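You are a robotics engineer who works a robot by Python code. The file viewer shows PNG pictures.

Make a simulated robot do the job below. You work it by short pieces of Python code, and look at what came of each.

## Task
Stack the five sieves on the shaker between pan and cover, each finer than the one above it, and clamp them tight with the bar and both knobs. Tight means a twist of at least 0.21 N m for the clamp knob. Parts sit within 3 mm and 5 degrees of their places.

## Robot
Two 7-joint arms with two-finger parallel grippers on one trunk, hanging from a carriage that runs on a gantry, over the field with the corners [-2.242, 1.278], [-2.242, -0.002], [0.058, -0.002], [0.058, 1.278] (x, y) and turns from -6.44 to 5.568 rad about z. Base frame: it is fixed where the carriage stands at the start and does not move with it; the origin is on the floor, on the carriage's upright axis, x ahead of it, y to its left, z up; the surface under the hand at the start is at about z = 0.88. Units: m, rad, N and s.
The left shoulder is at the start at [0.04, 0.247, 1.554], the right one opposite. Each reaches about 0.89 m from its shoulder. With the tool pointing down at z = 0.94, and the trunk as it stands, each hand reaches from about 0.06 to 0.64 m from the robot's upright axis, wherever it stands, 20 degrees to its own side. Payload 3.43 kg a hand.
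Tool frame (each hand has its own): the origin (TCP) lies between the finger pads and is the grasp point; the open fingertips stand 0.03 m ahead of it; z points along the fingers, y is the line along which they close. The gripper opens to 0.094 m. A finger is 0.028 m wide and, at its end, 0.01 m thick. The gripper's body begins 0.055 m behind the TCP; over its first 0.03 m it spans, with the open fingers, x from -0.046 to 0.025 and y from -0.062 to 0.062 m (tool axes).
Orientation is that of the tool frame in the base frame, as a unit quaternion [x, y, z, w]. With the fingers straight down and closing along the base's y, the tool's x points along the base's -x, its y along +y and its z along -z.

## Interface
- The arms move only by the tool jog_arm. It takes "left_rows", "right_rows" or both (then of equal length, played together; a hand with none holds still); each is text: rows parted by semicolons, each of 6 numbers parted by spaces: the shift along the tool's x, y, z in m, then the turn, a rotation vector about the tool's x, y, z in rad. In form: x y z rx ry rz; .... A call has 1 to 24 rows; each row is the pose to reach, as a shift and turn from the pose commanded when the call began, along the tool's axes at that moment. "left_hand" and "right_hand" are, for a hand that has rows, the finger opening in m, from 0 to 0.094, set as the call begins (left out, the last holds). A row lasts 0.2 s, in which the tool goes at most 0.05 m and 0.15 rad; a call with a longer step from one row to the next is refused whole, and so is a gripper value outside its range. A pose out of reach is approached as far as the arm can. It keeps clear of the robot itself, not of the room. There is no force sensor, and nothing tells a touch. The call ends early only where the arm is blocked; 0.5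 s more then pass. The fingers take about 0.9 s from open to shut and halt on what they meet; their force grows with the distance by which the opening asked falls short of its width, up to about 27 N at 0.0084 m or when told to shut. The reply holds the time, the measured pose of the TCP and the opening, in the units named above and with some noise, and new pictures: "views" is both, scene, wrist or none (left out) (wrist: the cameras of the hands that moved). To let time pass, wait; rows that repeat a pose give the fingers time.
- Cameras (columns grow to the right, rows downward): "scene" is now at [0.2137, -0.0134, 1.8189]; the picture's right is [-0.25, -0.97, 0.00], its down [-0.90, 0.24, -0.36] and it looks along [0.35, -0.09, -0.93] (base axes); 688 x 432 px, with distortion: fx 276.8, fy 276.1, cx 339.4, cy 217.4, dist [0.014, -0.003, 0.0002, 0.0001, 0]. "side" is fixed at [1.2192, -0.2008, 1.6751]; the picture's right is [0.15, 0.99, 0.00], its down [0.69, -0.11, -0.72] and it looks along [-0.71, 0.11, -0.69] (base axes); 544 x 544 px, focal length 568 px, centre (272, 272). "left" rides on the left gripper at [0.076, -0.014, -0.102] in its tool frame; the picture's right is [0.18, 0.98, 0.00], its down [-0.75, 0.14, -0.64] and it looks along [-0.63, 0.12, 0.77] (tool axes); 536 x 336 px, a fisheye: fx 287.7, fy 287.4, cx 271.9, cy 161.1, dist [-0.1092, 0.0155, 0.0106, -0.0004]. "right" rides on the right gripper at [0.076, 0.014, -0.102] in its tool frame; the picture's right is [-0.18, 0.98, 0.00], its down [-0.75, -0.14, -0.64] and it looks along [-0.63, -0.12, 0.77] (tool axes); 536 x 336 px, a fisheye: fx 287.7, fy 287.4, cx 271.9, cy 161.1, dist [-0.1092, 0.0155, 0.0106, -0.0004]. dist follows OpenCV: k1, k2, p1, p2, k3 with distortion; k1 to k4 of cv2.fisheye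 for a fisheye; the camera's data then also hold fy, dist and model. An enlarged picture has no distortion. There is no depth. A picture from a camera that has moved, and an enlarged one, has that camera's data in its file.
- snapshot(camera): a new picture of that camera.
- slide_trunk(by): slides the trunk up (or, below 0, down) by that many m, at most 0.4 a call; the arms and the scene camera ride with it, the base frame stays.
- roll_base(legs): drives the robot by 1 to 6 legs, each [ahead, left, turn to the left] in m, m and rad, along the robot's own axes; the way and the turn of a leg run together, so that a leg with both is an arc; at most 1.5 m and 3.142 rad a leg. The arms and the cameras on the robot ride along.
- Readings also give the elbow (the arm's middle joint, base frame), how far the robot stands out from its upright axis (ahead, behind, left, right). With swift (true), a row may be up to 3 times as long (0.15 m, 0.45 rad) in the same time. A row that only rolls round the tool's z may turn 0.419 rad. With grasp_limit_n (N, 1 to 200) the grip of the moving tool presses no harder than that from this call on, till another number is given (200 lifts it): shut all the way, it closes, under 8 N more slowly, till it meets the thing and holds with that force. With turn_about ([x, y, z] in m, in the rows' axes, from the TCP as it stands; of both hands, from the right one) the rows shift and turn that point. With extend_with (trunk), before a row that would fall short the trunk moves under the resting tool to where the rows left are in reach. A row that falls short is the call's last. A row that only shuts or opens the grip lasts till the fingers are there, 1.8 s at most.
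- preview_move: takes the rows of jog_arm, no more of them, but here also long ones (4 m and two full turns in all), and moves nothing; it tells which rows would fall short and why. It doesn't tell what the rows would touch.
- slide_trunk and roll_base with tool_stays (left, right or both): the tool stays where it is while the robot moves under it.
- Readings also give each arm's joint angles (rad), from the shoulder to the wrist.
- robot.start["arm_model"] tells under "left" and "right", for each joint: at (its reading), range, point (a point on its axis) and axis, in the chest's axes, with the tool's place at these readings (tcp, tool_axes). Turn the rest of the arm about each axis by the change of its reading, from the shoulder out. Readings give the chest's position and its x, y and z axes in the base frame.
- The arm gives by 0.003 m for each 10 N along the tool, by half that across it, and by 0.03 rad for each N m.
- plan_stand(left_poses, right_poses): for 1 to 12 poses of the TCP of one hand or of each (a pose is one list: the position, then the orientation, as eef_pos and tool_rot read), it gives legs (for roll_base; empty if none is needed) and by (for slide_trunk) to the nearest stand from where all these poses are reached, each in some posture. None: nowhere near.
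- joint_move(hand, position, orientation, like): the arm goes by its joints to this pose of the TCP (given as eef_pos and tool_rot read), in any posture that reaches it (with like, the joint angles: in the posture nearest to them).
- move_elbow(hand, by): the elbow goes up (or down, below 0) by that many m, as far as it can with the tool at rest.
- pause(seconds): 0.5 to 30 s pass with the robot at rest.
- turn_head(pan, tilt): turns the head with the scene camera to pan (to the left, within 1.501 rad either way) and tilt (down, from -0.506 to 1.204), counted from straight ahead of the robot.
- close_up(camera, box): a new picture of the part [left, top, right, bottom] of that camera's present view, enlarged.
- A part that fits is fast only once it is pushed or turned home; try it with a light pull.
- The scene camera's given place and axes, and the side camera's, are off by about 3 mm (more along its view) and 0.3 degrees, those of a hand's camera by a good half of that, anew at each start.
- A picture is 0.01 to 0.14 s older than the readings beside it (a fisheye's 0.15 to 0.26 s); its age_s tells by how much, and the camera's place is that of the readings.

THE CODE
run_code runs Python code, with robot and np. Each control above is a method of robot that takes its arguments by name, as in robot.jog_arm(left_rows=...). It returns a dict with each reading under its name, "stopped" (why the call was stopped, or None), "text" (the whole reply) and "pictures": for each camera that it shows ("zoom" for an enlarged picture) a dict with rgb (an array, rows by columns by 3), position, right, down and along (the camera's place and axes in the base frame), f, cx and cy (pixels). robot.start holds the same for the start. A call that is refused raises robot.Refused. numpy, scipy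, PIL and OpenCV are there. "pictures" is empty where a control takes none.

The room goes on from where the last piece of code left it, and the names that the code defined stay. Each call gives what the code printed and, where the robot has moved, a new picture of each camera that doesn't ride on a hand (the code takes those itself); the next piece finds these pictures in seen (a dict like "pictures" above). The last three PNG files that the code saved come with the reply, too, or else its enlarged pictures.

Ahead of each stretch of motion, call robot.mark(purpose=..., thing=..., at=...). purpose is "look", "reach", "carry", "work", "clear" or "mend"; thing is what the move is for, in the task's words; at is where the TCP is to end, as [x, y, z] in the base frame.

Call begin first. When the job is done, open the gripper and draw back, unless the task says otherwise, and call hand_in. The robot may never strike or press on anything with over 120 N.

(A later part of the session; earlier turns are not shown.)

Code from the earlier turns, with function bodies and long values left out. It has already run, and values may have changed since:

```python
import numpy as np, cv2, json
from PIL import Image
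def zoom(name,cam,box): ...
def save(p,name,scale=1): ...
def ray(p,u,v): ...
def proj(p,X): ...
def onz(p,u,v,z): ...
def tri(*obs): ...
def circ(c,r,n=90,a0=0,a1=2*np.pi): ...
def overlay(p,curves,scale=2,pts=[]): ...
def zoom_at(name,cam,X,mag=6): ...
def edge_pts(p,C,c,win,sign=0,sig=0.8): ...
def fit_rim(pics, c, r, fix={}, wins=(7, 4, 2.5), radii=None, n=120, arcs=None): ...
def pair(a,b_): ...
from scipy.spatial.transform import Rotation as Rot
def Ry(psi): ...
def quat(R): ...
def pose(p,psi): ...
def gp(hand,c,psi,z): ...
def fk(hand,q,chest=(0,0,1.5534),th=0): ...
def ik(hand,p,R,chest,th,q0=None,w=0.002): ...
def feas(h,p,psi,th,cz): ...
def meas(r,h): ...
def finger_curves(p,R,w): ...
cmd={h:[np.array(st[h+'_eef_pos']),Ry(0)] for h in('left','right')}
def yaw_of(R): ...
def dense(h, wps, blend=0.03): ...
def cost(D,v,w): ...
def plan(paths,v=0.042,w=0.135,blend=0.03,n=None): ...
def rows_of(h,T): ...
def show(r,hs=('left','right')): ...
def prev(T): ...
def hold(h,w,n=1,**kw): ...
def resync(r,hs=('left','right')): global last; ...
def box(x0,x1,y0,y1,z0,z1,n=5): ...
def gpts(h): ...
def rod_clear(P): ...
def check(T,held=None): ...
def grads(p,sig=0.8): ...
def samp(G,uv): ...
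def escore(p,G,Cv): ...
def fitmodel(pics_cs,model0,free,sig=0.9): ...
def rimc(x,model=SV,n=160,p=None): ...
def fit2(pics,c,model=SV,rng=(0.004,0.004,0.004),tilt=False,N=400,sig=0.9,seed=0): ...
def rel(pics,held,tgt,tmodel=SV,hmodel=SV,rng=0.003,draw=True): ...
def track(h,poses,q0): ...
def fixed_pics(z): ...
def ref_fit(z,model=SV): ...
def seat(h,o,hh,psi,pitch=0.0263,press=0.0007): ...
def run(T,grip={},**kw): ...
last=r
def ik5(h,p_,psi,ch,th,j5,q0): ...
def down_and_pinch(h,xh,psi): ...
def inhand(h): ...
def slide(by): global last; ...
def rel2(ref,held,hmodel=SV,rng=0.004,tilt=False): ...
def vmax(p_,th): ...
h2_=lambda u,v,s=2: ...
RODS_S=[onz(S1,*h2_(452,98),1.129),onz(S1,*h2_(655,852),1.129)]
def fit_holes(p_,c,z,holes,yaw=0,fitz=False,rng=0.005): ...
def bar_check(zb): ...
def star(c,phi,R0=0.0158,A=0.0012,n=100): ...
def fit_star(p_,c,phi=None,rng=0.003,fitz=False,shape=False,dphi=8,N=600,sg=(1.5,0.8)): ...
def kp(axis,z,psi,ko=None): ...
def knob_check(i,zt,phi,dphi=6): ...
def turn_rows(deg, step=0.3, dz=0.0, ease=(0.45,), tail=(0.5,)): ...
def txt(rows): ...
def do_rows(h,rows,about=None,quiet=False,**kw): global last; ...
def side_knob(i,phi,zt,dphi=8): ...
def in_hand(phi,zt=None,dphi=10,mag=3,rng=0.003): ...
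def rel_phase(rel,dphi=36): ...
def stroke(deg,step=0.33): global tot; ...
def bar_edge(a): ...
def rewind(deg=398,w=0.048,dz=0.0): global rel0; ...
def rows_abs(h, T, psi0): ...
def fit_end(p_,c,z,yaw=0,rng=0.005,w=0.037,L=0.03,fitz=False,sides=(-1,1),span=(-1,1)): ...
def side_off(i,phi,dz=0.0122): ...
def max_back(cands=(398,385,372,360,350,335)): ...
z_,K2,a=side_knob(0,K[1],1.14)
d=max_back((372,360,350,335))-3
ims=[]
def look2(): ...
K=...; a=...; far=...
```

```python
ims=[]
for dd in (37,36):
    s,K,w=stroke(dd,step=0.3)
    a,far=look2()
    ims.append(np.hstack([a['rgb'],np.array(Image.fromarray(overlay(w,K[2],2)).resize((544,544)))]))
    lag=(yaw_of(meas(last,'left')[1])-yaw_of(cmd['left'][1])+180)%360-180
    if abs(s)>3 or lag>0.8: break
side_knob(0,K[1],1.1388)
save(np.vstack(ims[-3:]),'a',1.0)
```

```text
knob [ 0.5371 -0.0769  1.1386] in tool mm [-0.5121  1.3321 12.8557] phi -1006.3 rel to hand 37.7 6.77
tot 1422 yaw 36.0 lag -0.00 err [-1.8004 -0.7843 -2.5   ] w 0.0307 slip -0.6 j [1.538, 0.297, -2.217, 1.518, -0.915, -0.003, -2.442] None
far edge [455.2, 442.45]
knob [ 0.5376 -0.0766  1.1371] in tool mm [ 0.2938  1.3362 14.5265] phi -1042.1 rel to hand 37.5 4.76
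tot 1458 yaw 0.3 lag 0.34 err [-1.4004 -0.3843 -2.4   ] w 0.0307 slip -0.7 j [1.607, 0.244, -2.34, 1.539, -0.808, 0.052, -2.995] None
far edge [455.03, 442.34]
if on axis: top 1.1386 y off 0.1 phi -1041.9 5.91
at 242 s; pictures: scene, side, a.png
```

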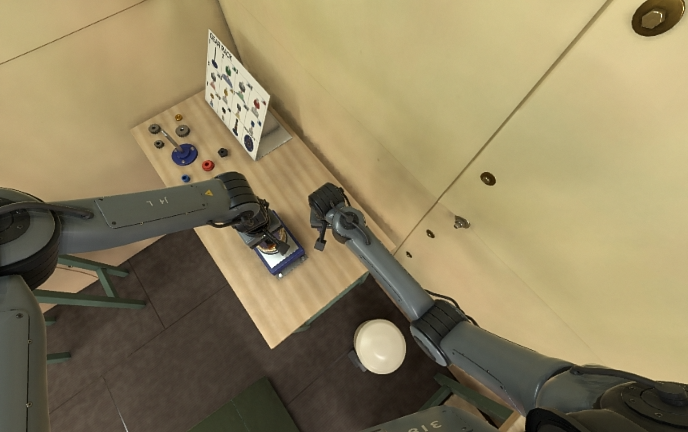

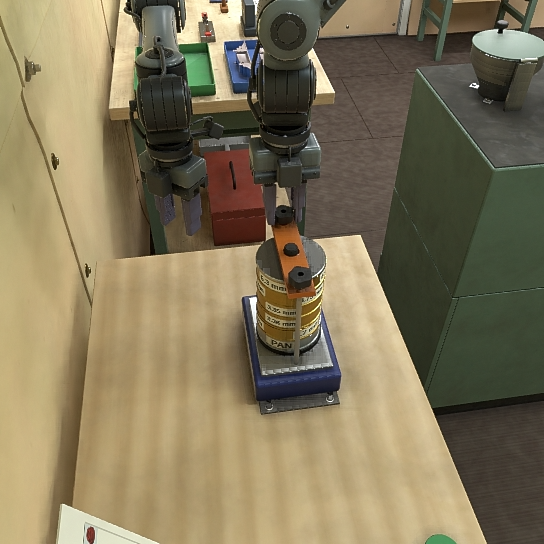

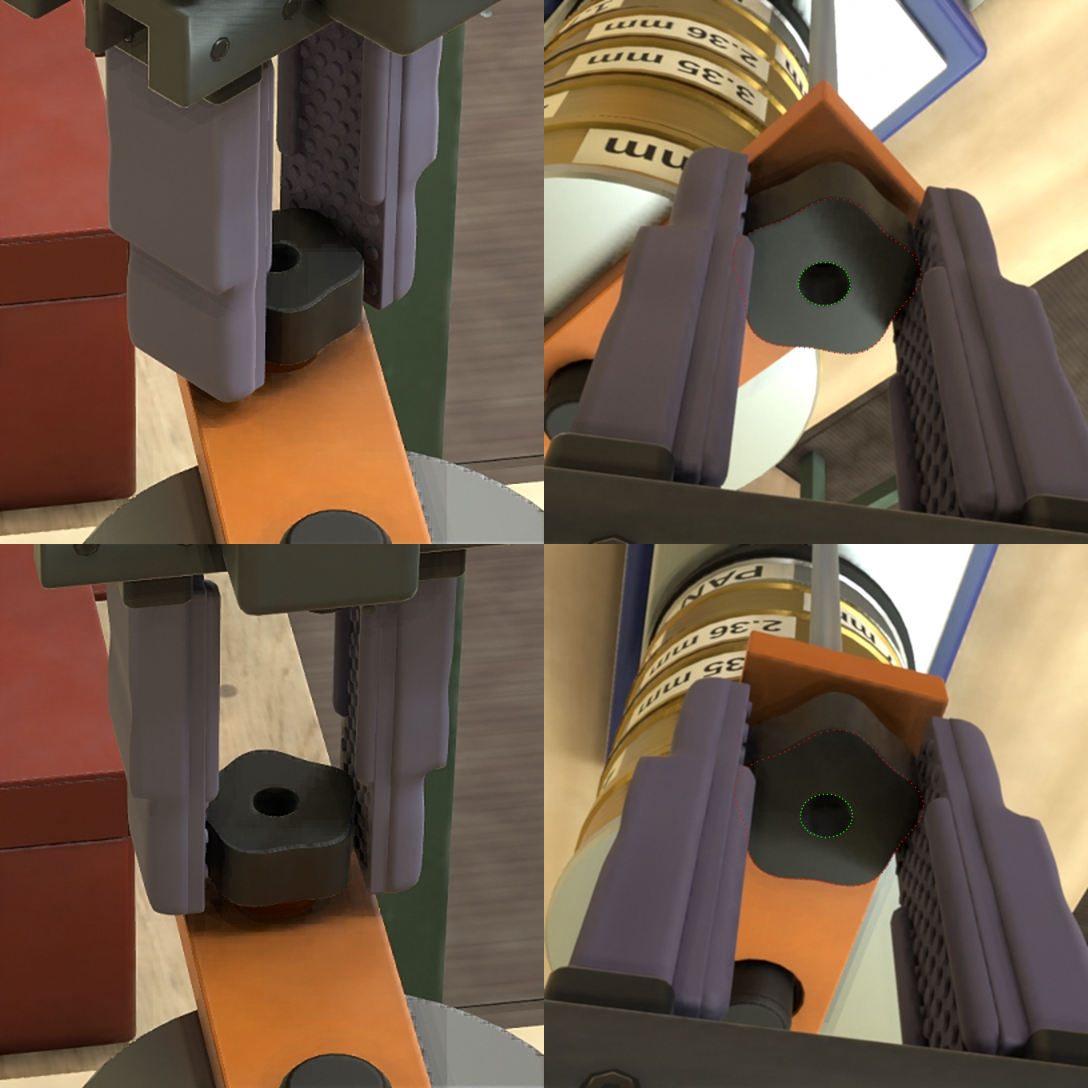

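```python
rewind(180)
p,R=meas(last,'left');print('lag at rest',(yaw_of(R)-yaw_of(cmd['left'][1])+180)%360-180,last['left_joint angles'],last['left_gripper_width'],p)
z_,K2,a=side_knob(0,-1041.9,1.1386)
ims=[]
for dd in (25,25):
    s,K,w=stroke(dd,step=0.25)
    a,far=look2();side_knob(0,K[1],1.1385)
    ims.append(np.hstack([a['rgb'],np.array(Image.fromarray(overlay(w,K[2],2)).resize((544,544)))]))
    lag=(yaw_of(meas(last,'left')[1])-yaw_of(cmd['left'][1])+180)%360-180
    if abs(s)>3 or lag>0.9: break
save(np.vstack(ims[-3:]),'a',1.0)
```

```text
knob [ 0.5392 -0.0793  1.1387] in tool mm [ 2.5936  1.7977 14.6839] phi -1400.6 rel to hand 3.3 7.18
knob [ 0.5396 -0.0787  1.1386] in tool mm [ 2.8116  1.669  14.8335] phi -1402.5 rel to hand 1.4 5.57
lag at rest 0.11482104772028379 [1.25, 0.415, -1.731, 1.449, -1.248, -0.258, -0.141] 0.0307 [ 0.5368 -0.0771  1.1534]
if on axis: top 1.1386 y off 0.2 phi -1042.7 6.24
knob [ 0.5389 -0.0789  1.1376] in tool mm [ 2.2521  0.016  15.905 ] phi -1067.6 rel to hand 1.3 5.99
tot 1483 yaw 155.2 lag 0.18 err [-2.4004 -0.4843 -0.5   ] w 0.0307 slip -0.1 j [1.292, 0.408, -1.799, 1.461, -1.208, -0.222, -0.553] None
far edge [455.02, 442.16]
if on axis: top 1.1386 y off 0.2 phi -1067.2 5.81
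knob [ 0.5366 -0.0783  1.1359] in tool mm [ 0.1893  0.8757 17.5069] phi -1093.2 rel to hand 0.8 6.02
tot 1508 yaw 130.0 lag 0.05 err [-2.1004 -0.0843 -0.6   ] w 0.0307 slip -0.6 j [1.333, 0.398, -1.869, 1.473, -1.162, -0.183, -0.962] None
far edge [455.08, 442.11]
if on axis: top 1.1385 y off 0.2 phi -1092.5 4.48
at 247 s; pictures: scene, side, a.png
```

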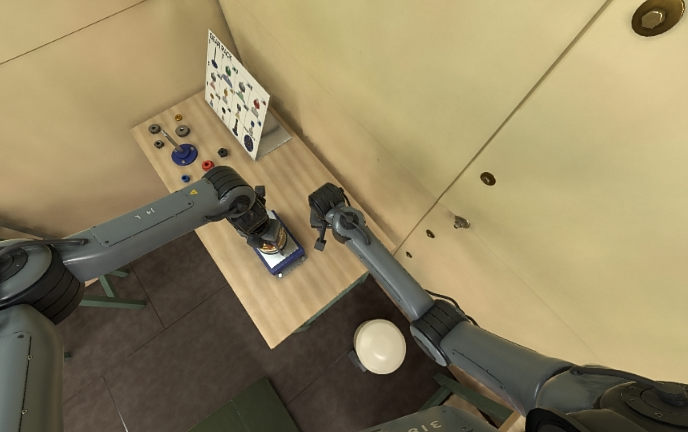

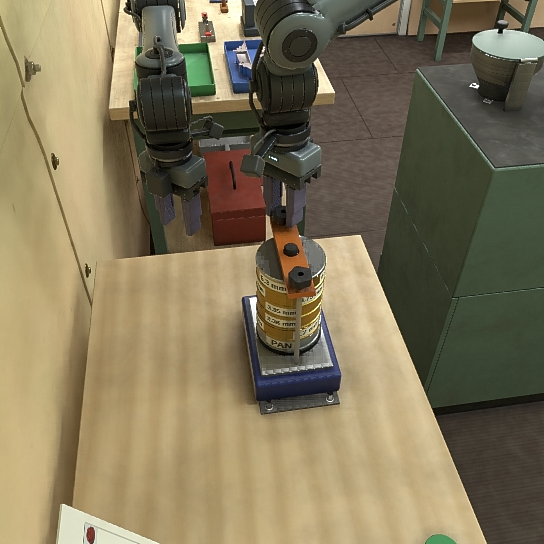

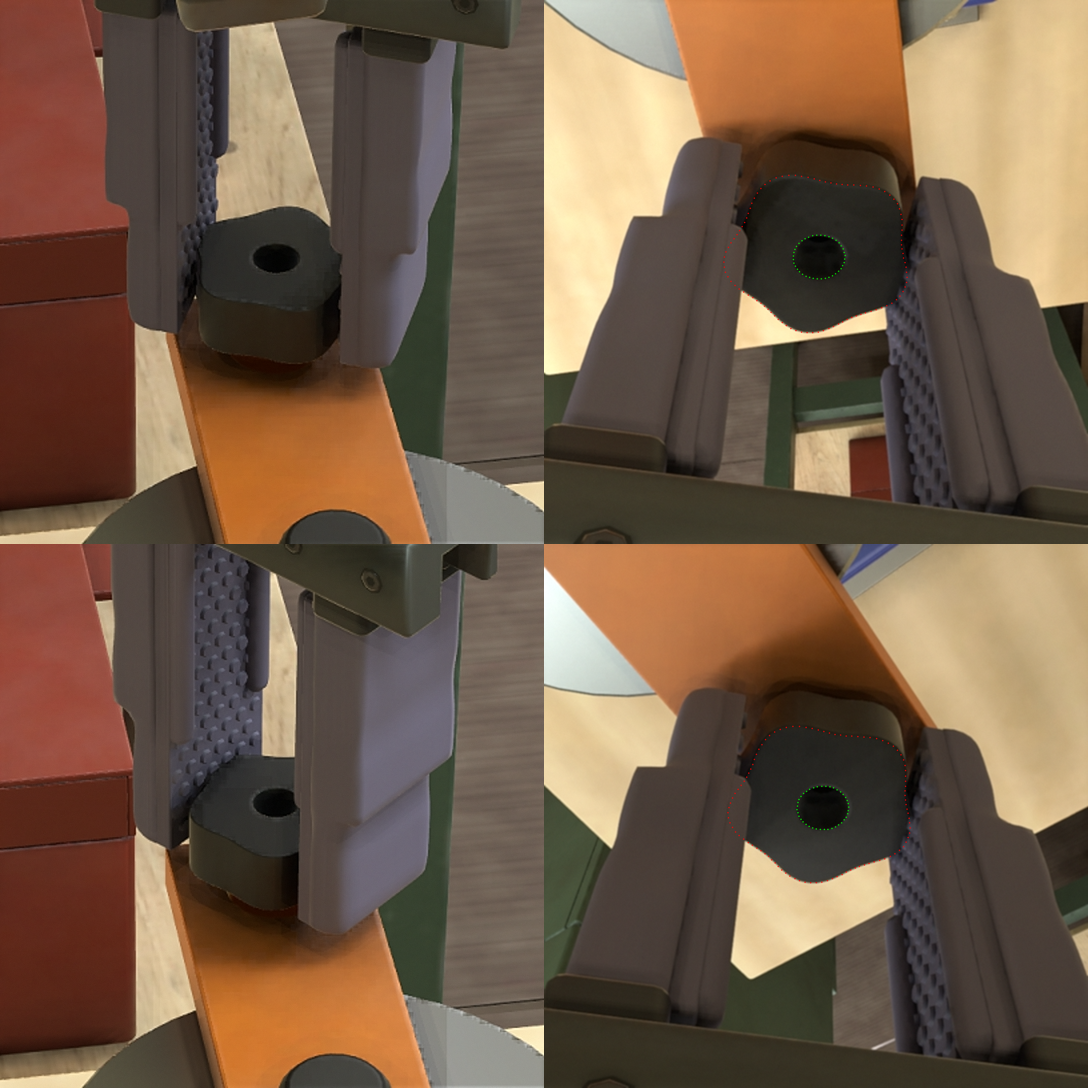

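```python
ims=[]
for dd in (45,45,40):
    s,K,w=stroke(dd,step=0.3)
    a,far=look2()
    ims.append(np.hstack([a['rgb'],np.array(Image.fromarray(overlay(w,K[2],2)).resize((544,544)))]))
    lag=(yaw_of(meas(last,'left')[1])-yaw_of(cmd['left'][1])+180)%360-180
    if abs(s)>3 or lag>0.9: break
side_knob(0,K[1],1.1382)
save(np.vstack(ims[-3:]),'a',1.0)
```

```text
knob [ 0.5369 -0.0771  1.1364] in tool mm [ 1.298   0.5039 17.324 ] phi -1137.9 rel to hand 0.9 6.42
tot 1553 yaw 85.2 lag 0.22 err [-1.8004  1.6157 -0.3   ] w 0.0307 slip -0.5 j [1.435, 0.367, -2.028, 1.501, -1.058, -0.101, -1.677] None
far edge [454.97, 441.81]
knob [ 0.5376 -0.0771  1.1364] in tool mm [-1.6275 -0.1178 16.6014] phi -1215.6 rel to hand 39.6 7.04
tot 1598 yaw 40.7 lag 0.75 err [-2.9004 -0.4843 -1.    ] w 0.0316 slip -33.8 j [1.518, 0.318, -2.169, 1.517, -0.953, -0.016, -2.384] None
far edge [454.94, 441.81]
if on axis: top 1.1382 y off 0.3 phi -1210.6 2.99
at 250 s; pictures: scene, side, a.png
```

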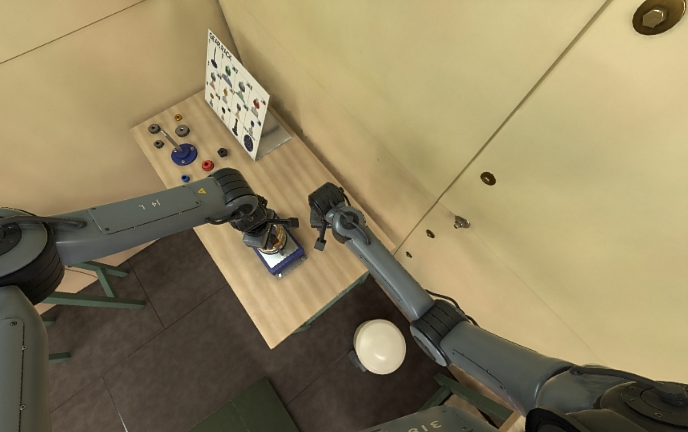

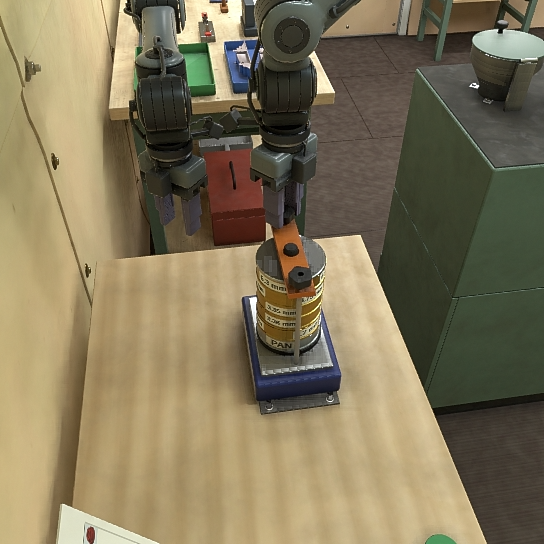

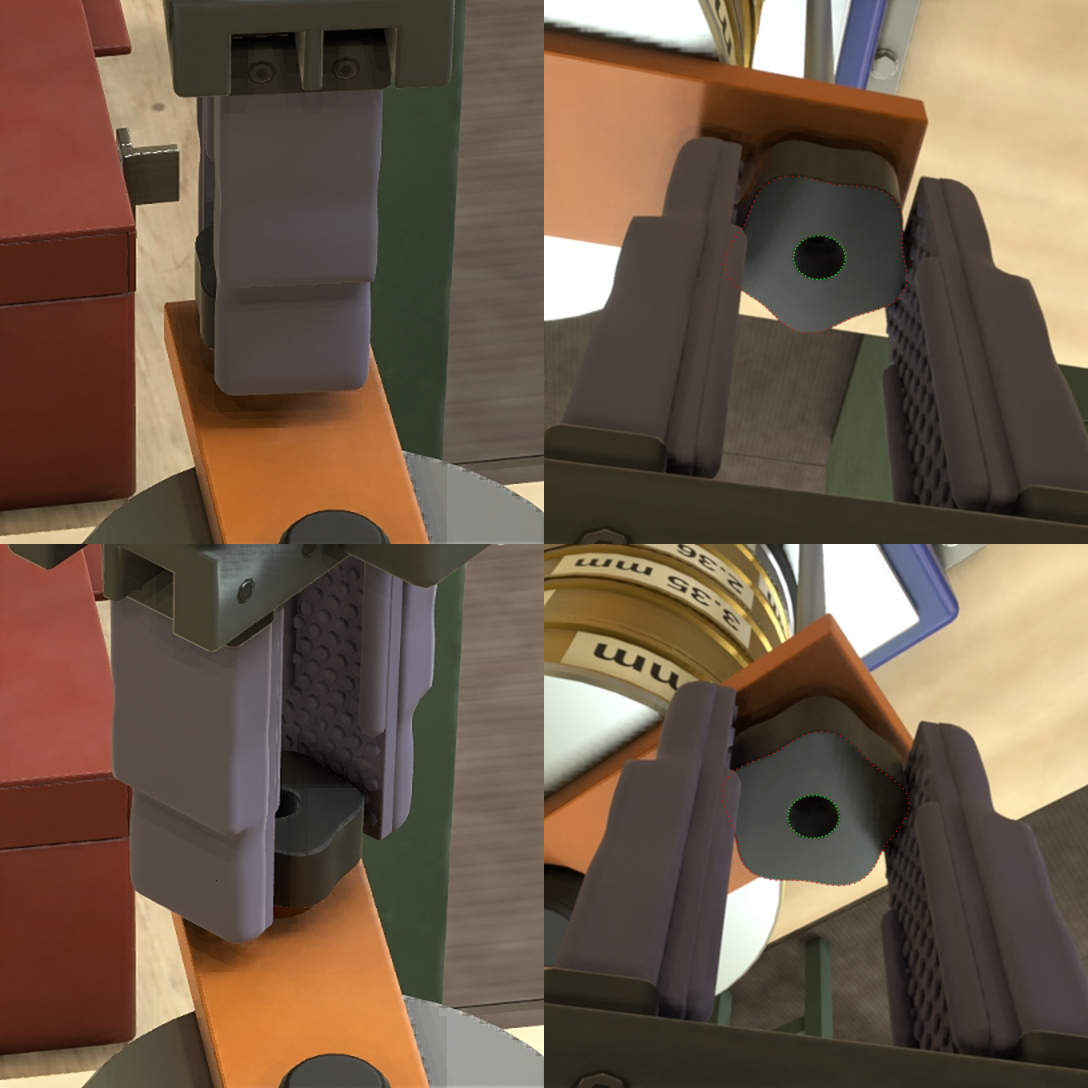

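```python
robot.mark(purpose='clear',thing='second clamp knob',at=[0.5375,-0.077,1.19])
r=do_rows('left',[[0,0,0,0,0,0]],left_hand=0.049,quiet=True)
assert r['left_gripper_width']>0.044
p,R=meas(last,'left');print('lag after release',(yaw_of(R)-yaw_of(cmd['left'][1])+180)%360-180)
K,w=in_hand(-1215.6,1.137,dphi=8);print('knob 2 phase',K[1]%72);PH2=K[1]%72
y0=yaw_of(cmd['left'][1]);print(y0)
T=plan({'left':[([0.5392,-0.0775,1.192],y0+20,0.018),([0.6778,-0.0774,1.192],y0+62,0.018),([0.6778,-0.0774,1.153],y0+82)]},v=0.036,w=0.142)['left']
rows=rows_abs('left',T,y0)
rest=300.8-T[-1][3]
for q in turn_rows(-rest,step=0.41,ease=(0.6,),tail=(0.5,)):
    rows.append([*rows[len(T)-1][:3],0,0,rows[len(T)-1][5]+q[5]])
print(len(rows));print(np.round(T,3))
print(robot.preview_move(left_rows=txt(rows))['text'])
```

```text
lag after release 0.34785282995846956
knob [ 0.5375 -0.077   1.1377] in tool mm [-1.5983 -0.0891 15.3319] phi -1210.2 rel to hand 45.4 8.4
knob 2 phase 13.785001659068257
39.99999999999994
22
[[  0.539  -0.078   1.157  41.626]
 [  0.539  -0.078   1.166  46.504]
 [  0.54   -0.078   1.181  54.635]
 [  0.55   -0.077   1.191  62.765]
 [  0.575  -0.077   1.192  70.895]
 [  0.602  -0.077   1.192  79.025]
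 [  0.629  -0.077   1.192  87.156]
 [  0.656  -0.077   1.192  95.286]
 [  0.674  -0.077   1.187 103.416]
 [  0.678  -0.077   1.173 111.547]
 [  0.678  -0.077   1.162 117.354]
 [  0.678  -0.077   1.155 120.839]
 [  0.678  -0.077   1.153 122.   ]]
every row is in reach
at 250 s; pictures: scene, side, 830_zoom.png
```

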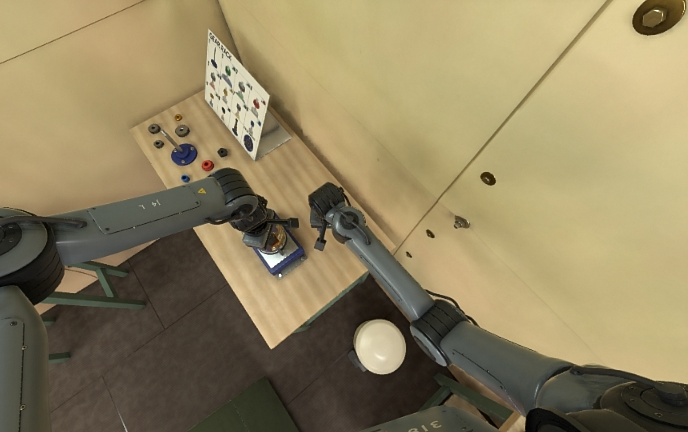

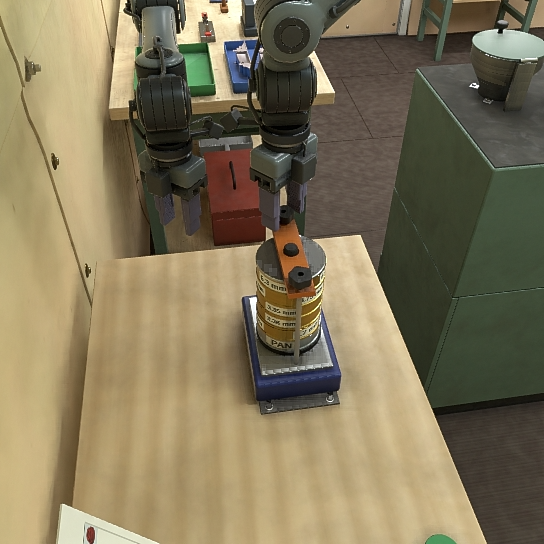

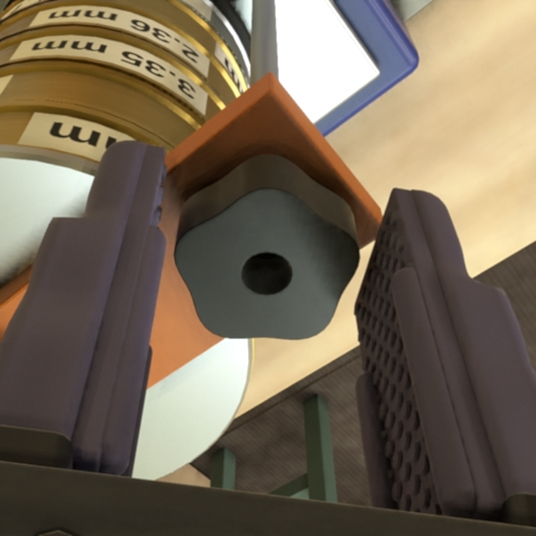

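```python
robot.mark(purpose='reach',thing='first clamp knob',at=[0.6778,-0.0774,1.153])
r=do_rows('left',rows)
rel,K,w=rel_phase(48.8-300.8,10)
z_,K2,a=side_knob(1,48.8,1.139)
n2=side_knob(0,13.8,1.1382)
save(overlay(w,K[2],2),'w',0.7);save(overlay(n2[2],n2[1][2],2),'a',0.8)
print(r["left joints allow a turn about the tool's z of"])
```

```text
left [ 0.6754 -0.0781  1.1521] yaw -59.1 z [-0.0008  0.0027 -1.    ] err [-2.4 -0.7 -0.9] w 0.0485 elbow [0.4885, 0.1277, 1.4832] q [1.114, 0.208, -1.185, 0.634, -1.347, -0.482, 1.234]
t 255.3 chest [0.0528, 0.0007, 1.6208] [0.0529, 0.0019, -0.413] stopped None
knob [ 0.6792 -0.0758  1.139 ] in tool mm [-0.0203  4.3969 13.1314] phi -310.0 rel to hand 37.1 7.31
if on axis: top 1.1391 y off 0.2 phi 48.1 5.42
if on axis: top 1.1387 y off -3.5 phi 24.8 2.85
[5.061, -5.061]
at 255 s; pictures: scene, side, w.png, a.png
```

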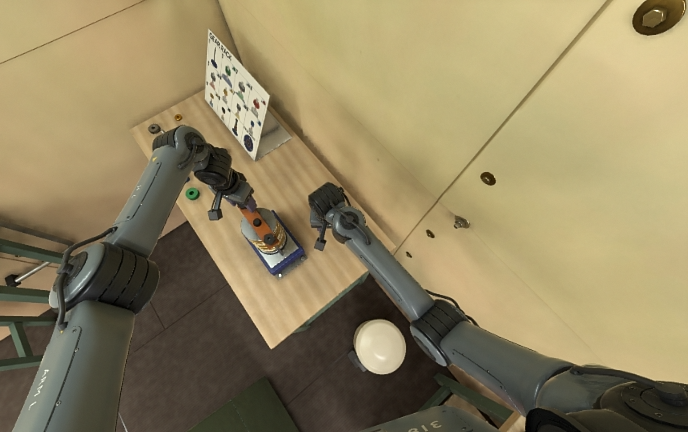

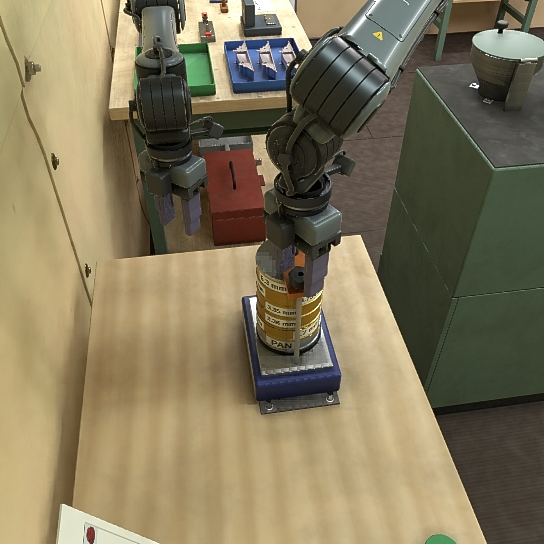

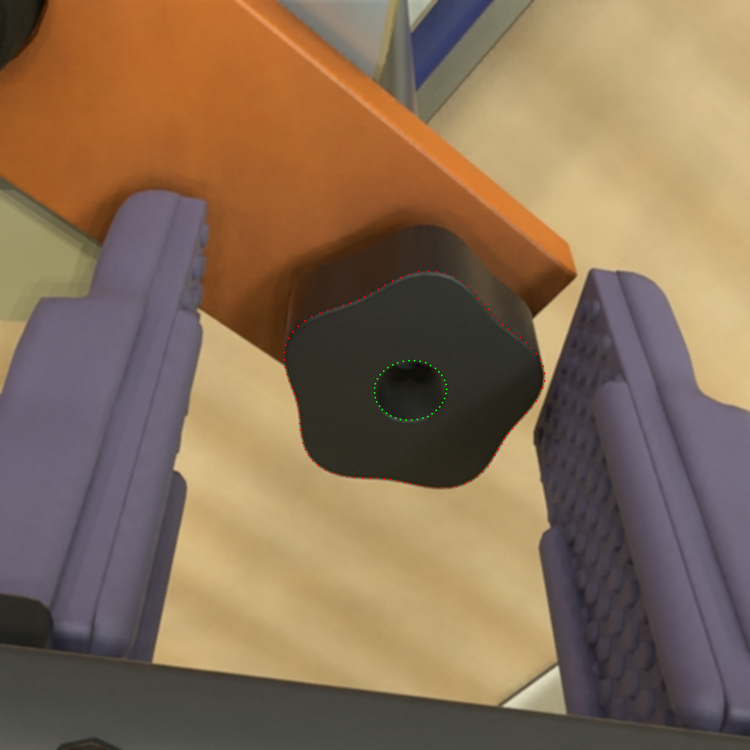

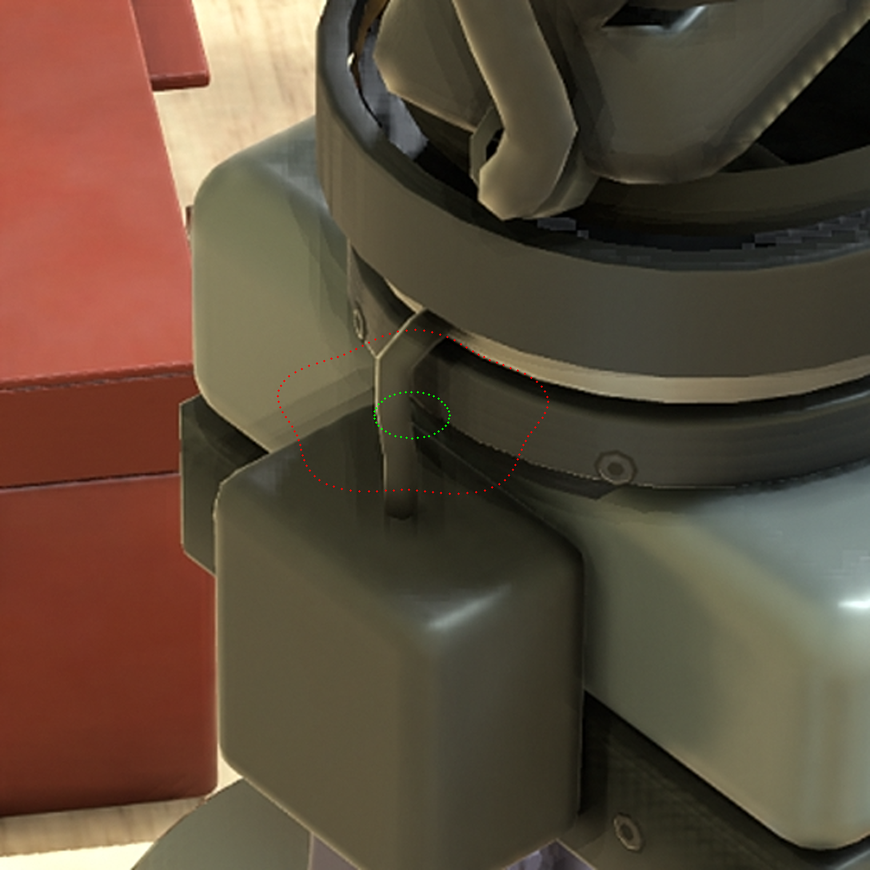

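```python
robot.mark(purpose='work',thing='first clamp knob',at=[0.678,-0.077,1.152])
r=do_rows('left',[[0,0.0024,0,0,0,0]],left_hand=0.0)
assert r['left_gripper_width']<0.034
rel0,K,w=rel_phase(37,8);tot=1377
ims=[]
for dd in (60,61,40,35):
    s,K,w=stroke(dd,step=0.33)
    far=zoom_at('t1','side',[RODS_S[1][0],-.078,1.135],8);print('far edge',bar_edge(far))
    ims.append(np.hstack([far['rgb'],np.array(Image.fromarray(overlay(w,K[2],2)).resize((544,544)))]))
    lag=(yaw_of(meas(last,'left')[1])-yaw_of(cmd['left'][1])+180)%360-180
    if abs(s)>3 or lag>0.9: break
side_knob(1,K[1],1.1385)
save(np.vstack(ims[-3:]),'a',1.0)
```

```text
left [ 0.6774 -0.0779  1.1522] yaw -59.1 z [-0.0008  0.0027 -1.    ] err [-2.4615 -1.7289 -0.8   ] w 0.0306 elbow [0.486, 0.1256, 1.4865] q [1.119, 0.201, -1.187, 0.611, -1.342, -0.476, 1.218]
t 256.4 chest [0.0528, 0.0007, 1.6208] [0.0529, 0.0019, -0.413] stopped None
knob [ 0.6796 -0.0756  1.1386] in tool mm [ 0.8557  3.0682 13.5564] phi -23.8 rel to hand 35.3 5.45
knob [ 0.6817 -0.0775  1.1386] in tool mm [ 2.3825  3.6787 13.5234] phi -84.2 rel to hand 35.0 5.05
tot 1437 yaw -119.2 lag -0.03 err [-2.6615 -1.6289 -0.9   ] w 0.0306 slip -0.3 j [1.19, 0.213, -1.445, 0.66, -1.293, -0.26, 0.286] None
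far edge [455.55, 442.66]
knob [ 0.68   -0.0789  1.1385] in tool mm [ 2.8177  1.2938 13.4408] phi 214.7 rel to hand 34.7 4.36
tot 1498 yaw 180.0 lag 0.20 err [-2.7615 -1.4289 -1.1   ] w 0.0306 slip -0.6 j [1.264, 0.22, -1.677, 0.721, -1.227, -0.072, -0.658] None
far edge [456.33, 443.56]
knob [ 0.6777 -0.0799  1.1371] in tool mm [ 2.0048  1.5154 14.6606] phi 174.5 rel to hand 34.2 5.05
tot 1538 yaw 140.4 lag 0.58 err [-2.7615 -1.2289 -1.2   ] w 0.0306 slip -1.1 j [1.318, 0.216, -1.843, 0.768, -1.162, 0.056, -1.257] None
far edge [456.75, 444.01]
knob [ 0.6778 -0.0787  1.1374] in tool mm [ 1.317  -0.1516 15.2496] phi 100.9 rel to hand 67.6 6.52
tot 1573 yaw 105.4 lag 0.57 err [-2.5615 -1.2289 -0.4   ] w 0.0307 slip 32.3 j [1.389, 0.199, -2.051, 0.826, -1.061, 0.201, -1.742] None
far edge [456.66, 444.04]
if on axis: top 1.1384 y off -0.2 phi 103.6 2.42
at 262 s; pictures: scene, side, a.png
```

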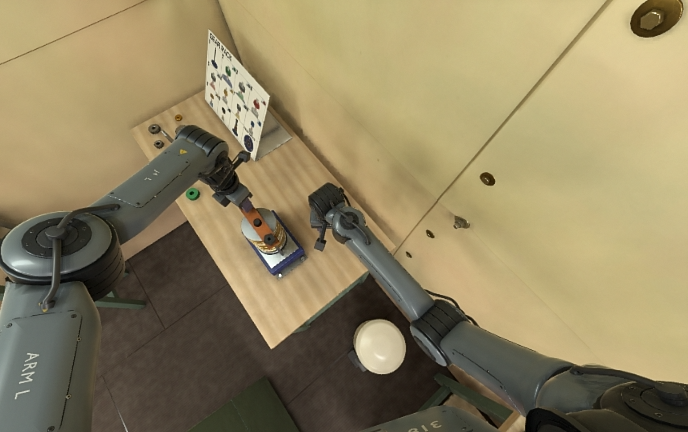

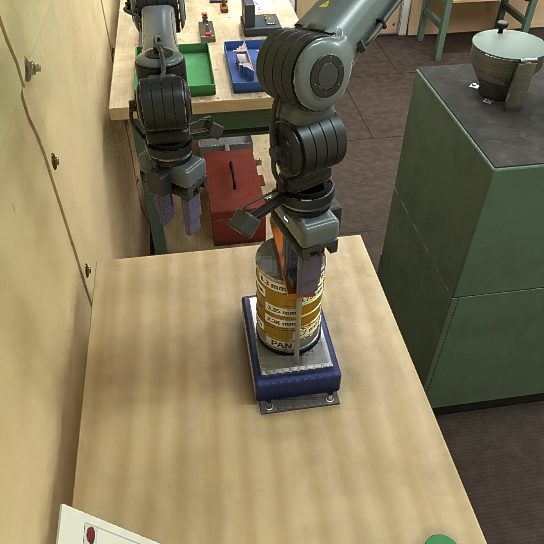

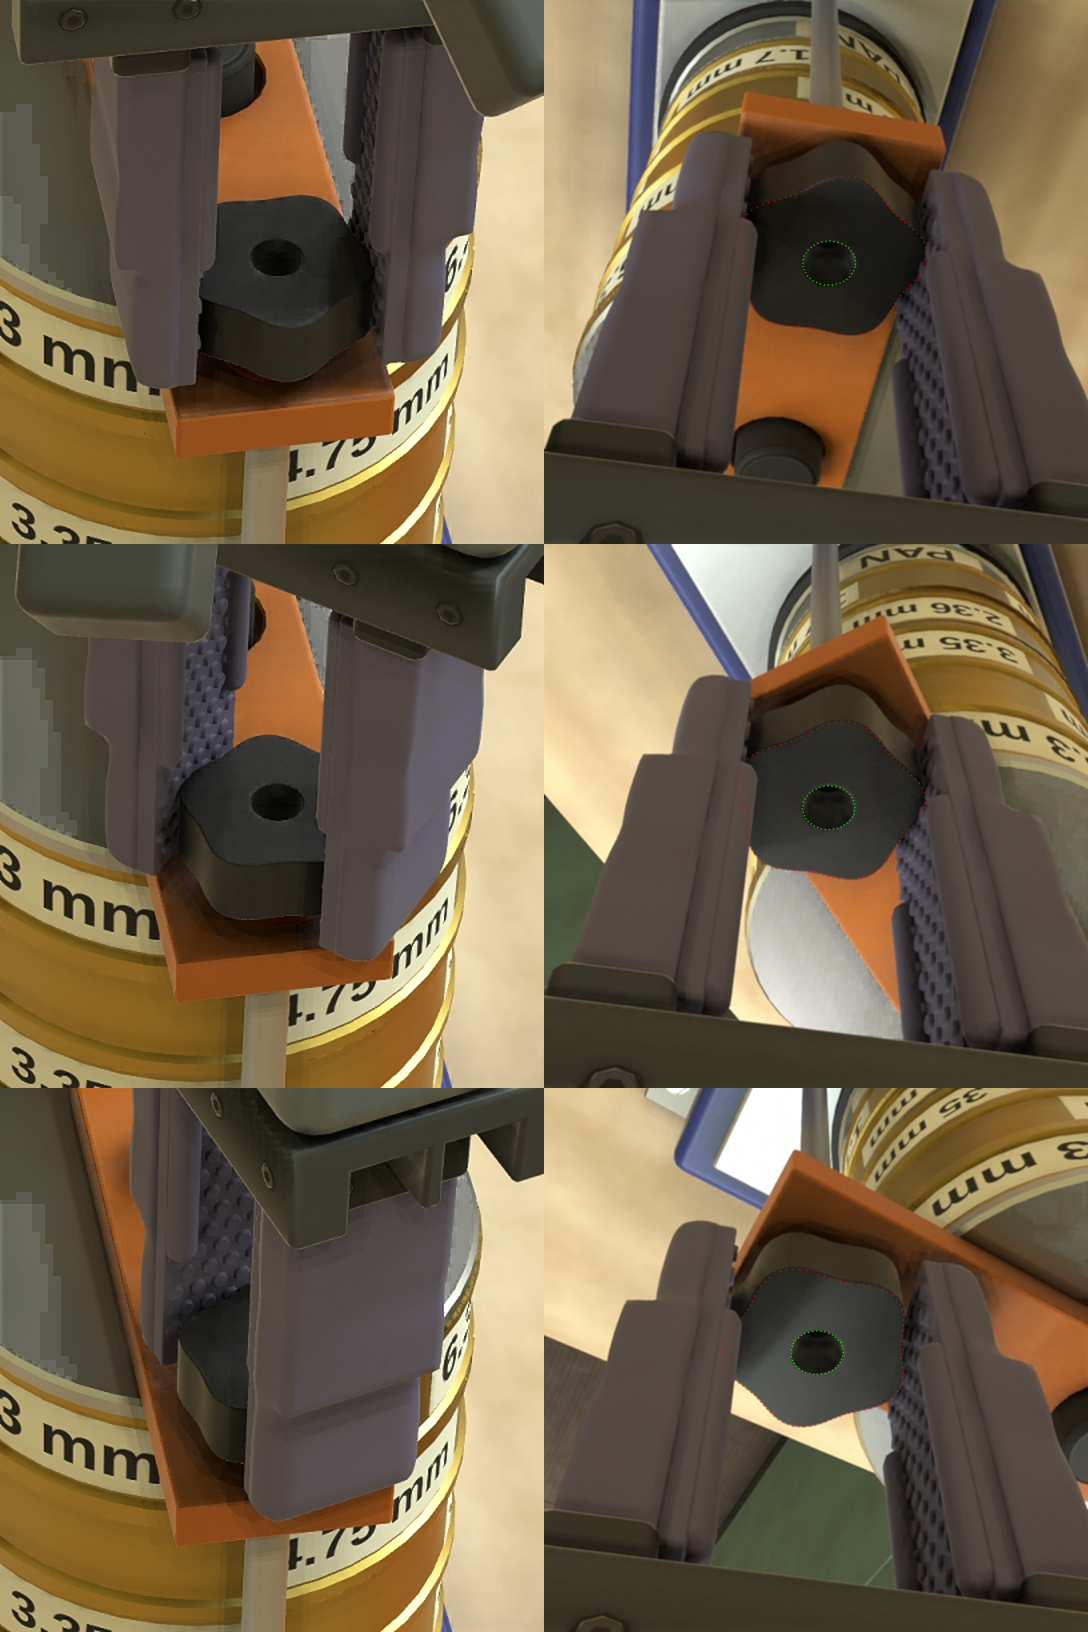

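```python
import cv2
def grab():
    z=robot.close_up(camera='left',box=[118,0,418,300])['pictures']['zoom']
    f=robot.snapshot(camera='left')['pictures']['left']
    s=zoom_at('t1','side',[0.68,-0.09,1.20],4)
    return dict(z=z,f=f,s=s)
r=do_rows('left',[[0,0,0,0,0,np.radians(x)] for x in (3,6.5,10,13)])
r=robot.pause(seconds=0.5);last=r;show(r,('left',))
rel,K,w=rel_phase(8,20);print('knob 1 phase under load',K[1]%72,'(was',172.9%72,174.5%72,')')
A=grab();rA=r
save(A['z'],'a');save(A['s'],'b');save(overlay(w,K[2],2),'w',0.7)
```

```text
left [ 0.6778 -0.0761  1.1527] yaw 92.5 z [ 0.0014 -0.0014 -1.    ] err [-2.0615  0.0711 -0.3   ] w 0.0319 elbow [0.5069, 0.1152, 1.5537] q [1.412, 0.194, -2.11, 0.848, -1.026, 0.237, -1.923]
t 263.0 chest [0.0531, 0.0005, 1.6234] [0.0529, 0.0019, -0.413] stopped None
left [ 0.6778 -0.0762  1.1527] yaw 92.3 z [ 0.0028  0.0001 -1.    ] err [-2.0615 -0.0289 -0.3   ] w 0.0315 elbow [0.5059, 0.1161, 1.5514] q [1.412, 0.194, -2.112, 0.848, -1.026, 0.237, -1.927]
t 263.5 chest [0.0531, 0.0005, 1.6234] [0.0529, 0.0019, -0.413] stopped None
knob [ 0.6776 -0.0776  1.1373] in tool mm [ 1.4324  0.3228 15.353 ] phi 104.1 rel to hand 11.9 5.79
knob 1 phase under load 32.13119798204107 (was 28.900000000000006 30.5 )
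at 264 s; pictures: scene, side, a.png, b.png, w.png
```

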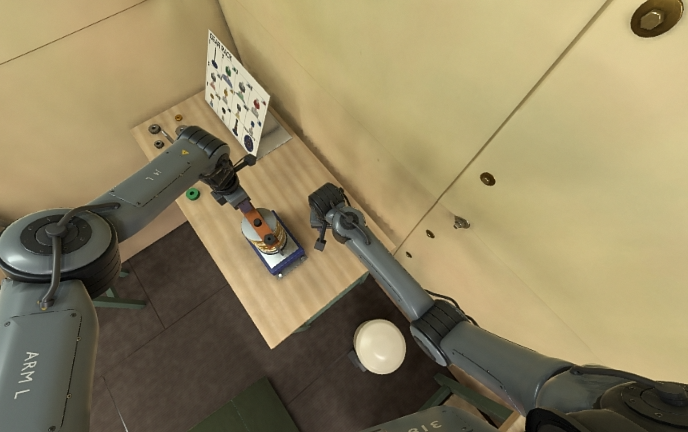

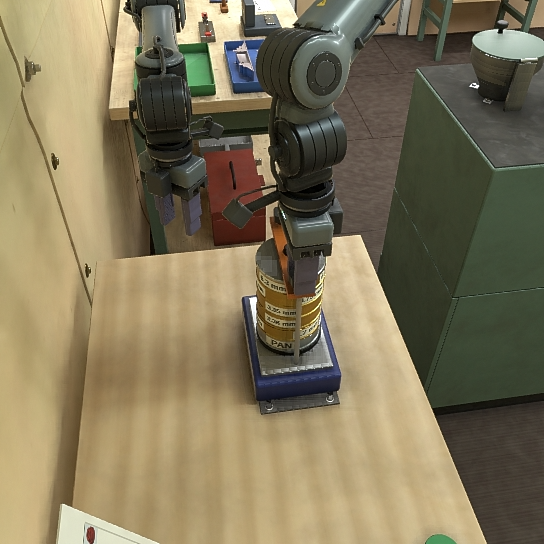

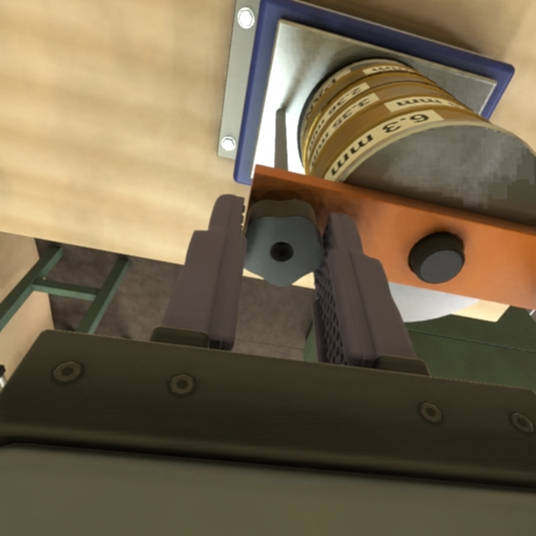

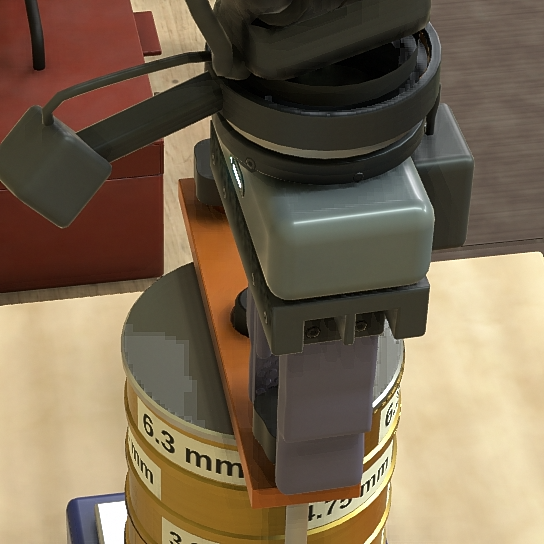

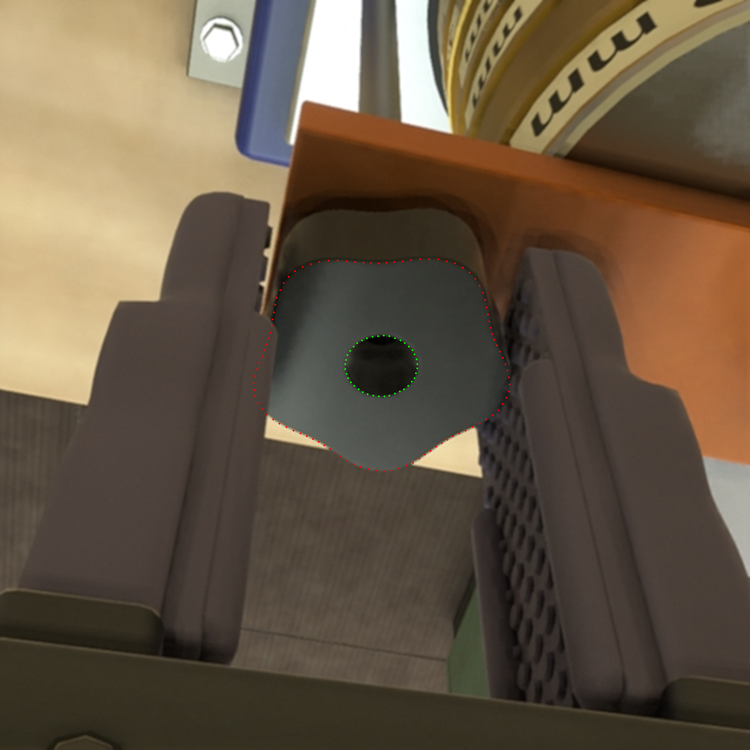

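```python
A=grab()
robot.mark(purpose='clear',thing='first clamp knob',at=[0.66,0.10,1.23])
r=do_rows('left',[[0,0,0,0,0,0]],left_hand=0.05)
B=grab();rB=r
from scipy.optimize import least_squares
def dirs(p,uv):
    uv=np.asarray(uv,float);x=(uv[:,0]-p['cx'])/p['f'];y=(uv[:,1]-p['cy'])/p['f']
    return np.stack([x,y,np.ones(len(x))],1)
def delta(A,B):
    ga,gb=[cv2.cvtColor(X['z']['rgb'].astype(np.uint8),cv2.COLOR_RGB2GRAY) for X in (A,B)]
    m=np.zeros_like(ga);m[8:330,8:528]=255;m[180:400,130:430]=0
    m[215:290,400:475]=255
    P=cv2.goodFeaturesToTrack(ga,300,0.01,6,mask=m)
    Q,st,_=cv2.calcOpticalFlowPyrLK(ga,gb,P,None,winSize=(17,17),maxLevel=2)
    P,Q=P[st[:,0]==1,0],Q[st[:,0]==1,0]
    p=A['z'];M=np.array([p['right'],p['down'],p['along']]).T;o=np.array(p['position'])
    da=dirs(p,P)@M.T;db=dirs(p,Q)@M.T
    # depth guess from the scene's layout
    X=[]
    for d in da:
        h=None
        x=o+d*(1.113-o[2])/d[2]
        if np.hypot(x[0]-0.609,x[1]+0.077)<0.054 or (abs(x[1]+0.077)<0.022 and abs(x[0]-0.609)<0.088): h=x
        if h is None:
            for z in np.arange(1.11,0.94,-0.002):
                x=o+d*(z-o[2])/d[2]
                if np.hypot(x[0]-0.609,x[1]+0.077)<0.053: h=x;break
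        if h is None:
            x=o+d*(0.925-o[2])/d[2]
            if abs(x[0]-0.609)<0.10 and abs(x[1]+0.077)<0.07: h=x
        if h is None:
            x=o+d*(0.883-o[2])/d[2]
            h=x if x[1]<0.14 else o+d*(0.3-o[2])/d[2]
        X.append(h)
    X=np.array(X)
    def res(y):
        Rm=Rot.from_rotvec(y[:3]).as_matrix();c=(X-o-y[3:])@Rm@M
        return (np.stack([c[:,0]/c[:,2]*p['f']+p['cx'],c[:,1]/c[:,2]*p['f']+p['cy']],1)-Q).ravel()
    s=least_squares(res,np.zeros(6),loss='soft_l1',f_scale=0.15)
    print(len(P),'rot deg',np.degrees(s.x[:3]),'shift mm',s.x[3:]*1000,'median res px',np.median(np.abs(s.fun)))
delta(A,B)
print(rA['left_joint angles'],rB['left_joint angles'])
K,w=in_hand(104.1,1.137,dphi=8)
save(np.hstack([A['z']['rgb'],B['z']['rgb']]),'a',1.4)
```

```text
left [ 0.6782 -0.0773  1.1525] yaw 91.6 z [ 0.0014  0.0014 -1.    ] err [-1.6615 -1.1289 -0.5   ] w 0.0499 elbow [0.5059, 0.1161, 1.5514] q [1.412, 0.19, -2.115, 0.846, -1.023, 0.241, -1.934]
t 265.2 chest [0.0531, 0.0004, 1.6234] [0.0529, 0.0019, -0.413] stopped None
154 rot deg [ 0.0376  0.0183 -0.5341] shift mm [-0.9236 -0.6845 -0.1429] median res px 0.211638607933736
[1.412, 0.194, -2.112, 0.848, -1.026, 0.237, -1.927] [1.412, 0.19, -2.115, 0.846, -1.023, 0.241, -1.934]
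knob [ 0.677  -0.0772  1.1371] in tool mm [-0.1076  1.2481 15.4389] phi 103.5 rel to hand 11.8 7.0
at 265 s; pictures: scene, side, a.png
```

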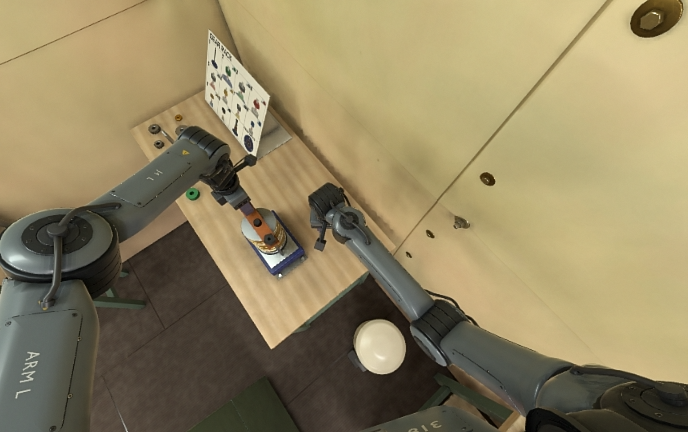

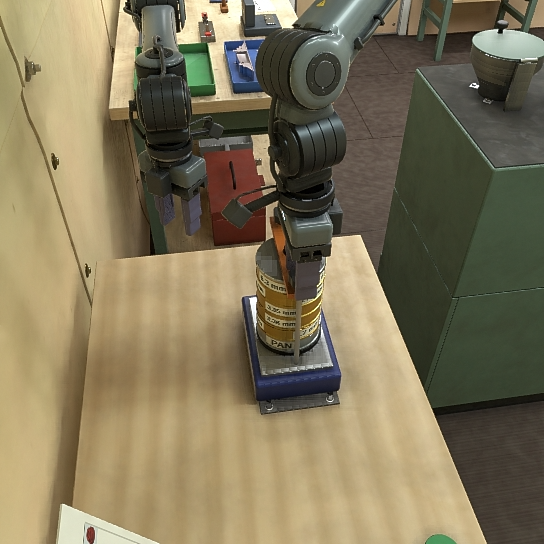

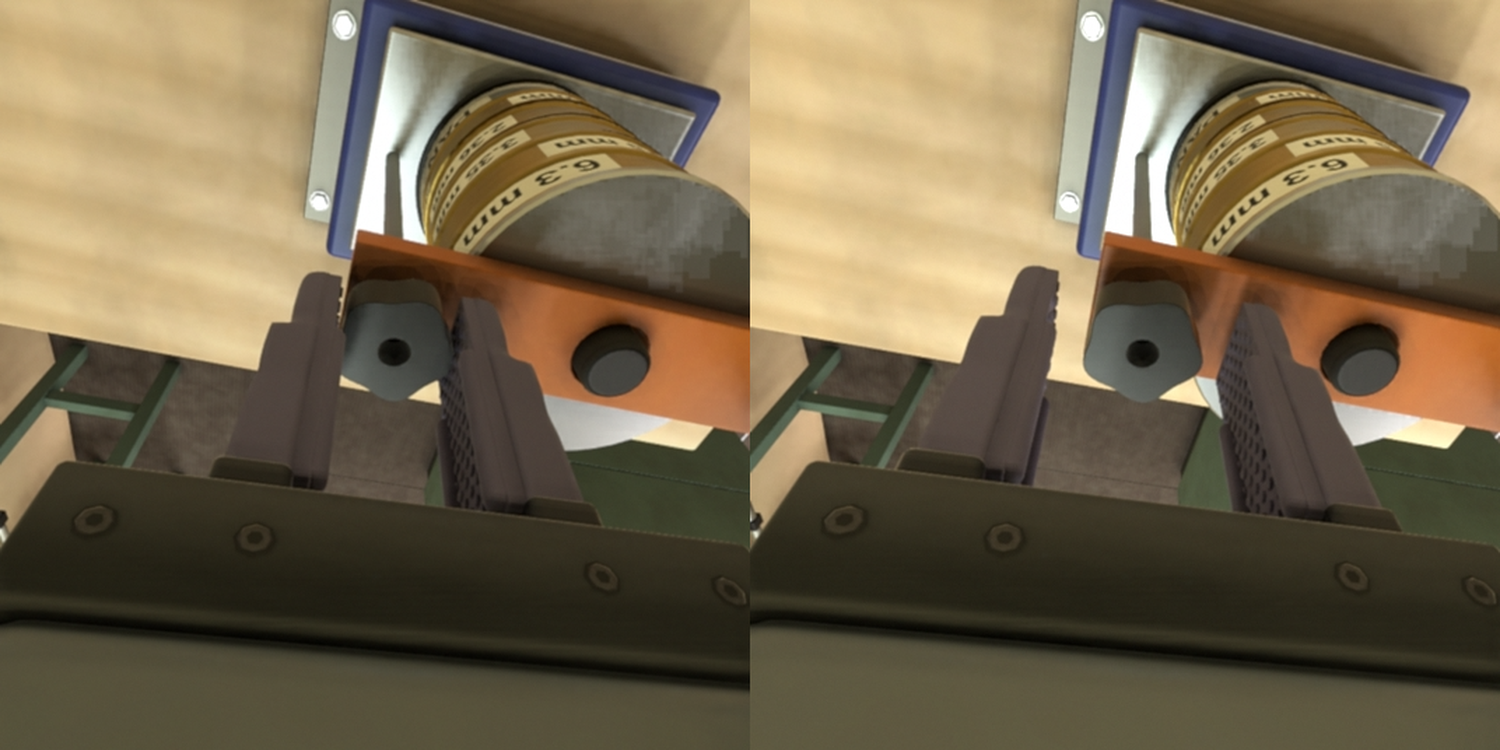

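```python
robot.mark(purpose='reach',thing='second clamp knob',at=[0.538,-0.0772,1.152])
P0=cmd['left'][0];y0=yaw_of(cmd['left'][1])
T=plan({'left':[([P0[0],P0[1],1.192],y0+5,0.018),([0.5402,-0.0772,1.192],116,0.018),([0.5402,-0.0772,1.153],121)]},v=0.036)
print(len(T['left']))
r=run(T)
rel,K,w=rel_phase(13-121,10);print('knob 2 phase',K[1]%72)
save(overlay(w,K[2],2),'w',0.7)
```

```text
9
left [ 0.5365 -0.0789  1.1519] yaw 121.2 z [ 0.0027  0.0008 -1.    ] err [-3.7 -1.7 -1.1] w 0.0499 elbow [0.5144, 0.1771, 1.547] q [1.354, 0.379, -1.909, 1.463, -1.136, -0.159, -1.103]
t 267.4 chest [0.0531, 0.0004, 1.6234] [0.0529, 0.0019, -0.413] stopped None
knob [ 0.5389 -0.0779  1.1351] in tool mm [ 0.3635 -2.5528 16.7881] phi 14.5 rel to hand 37.4 8.66
knob 2 phase 14.532863948492098
at 267 s; pictures: scene, side, w.png
```

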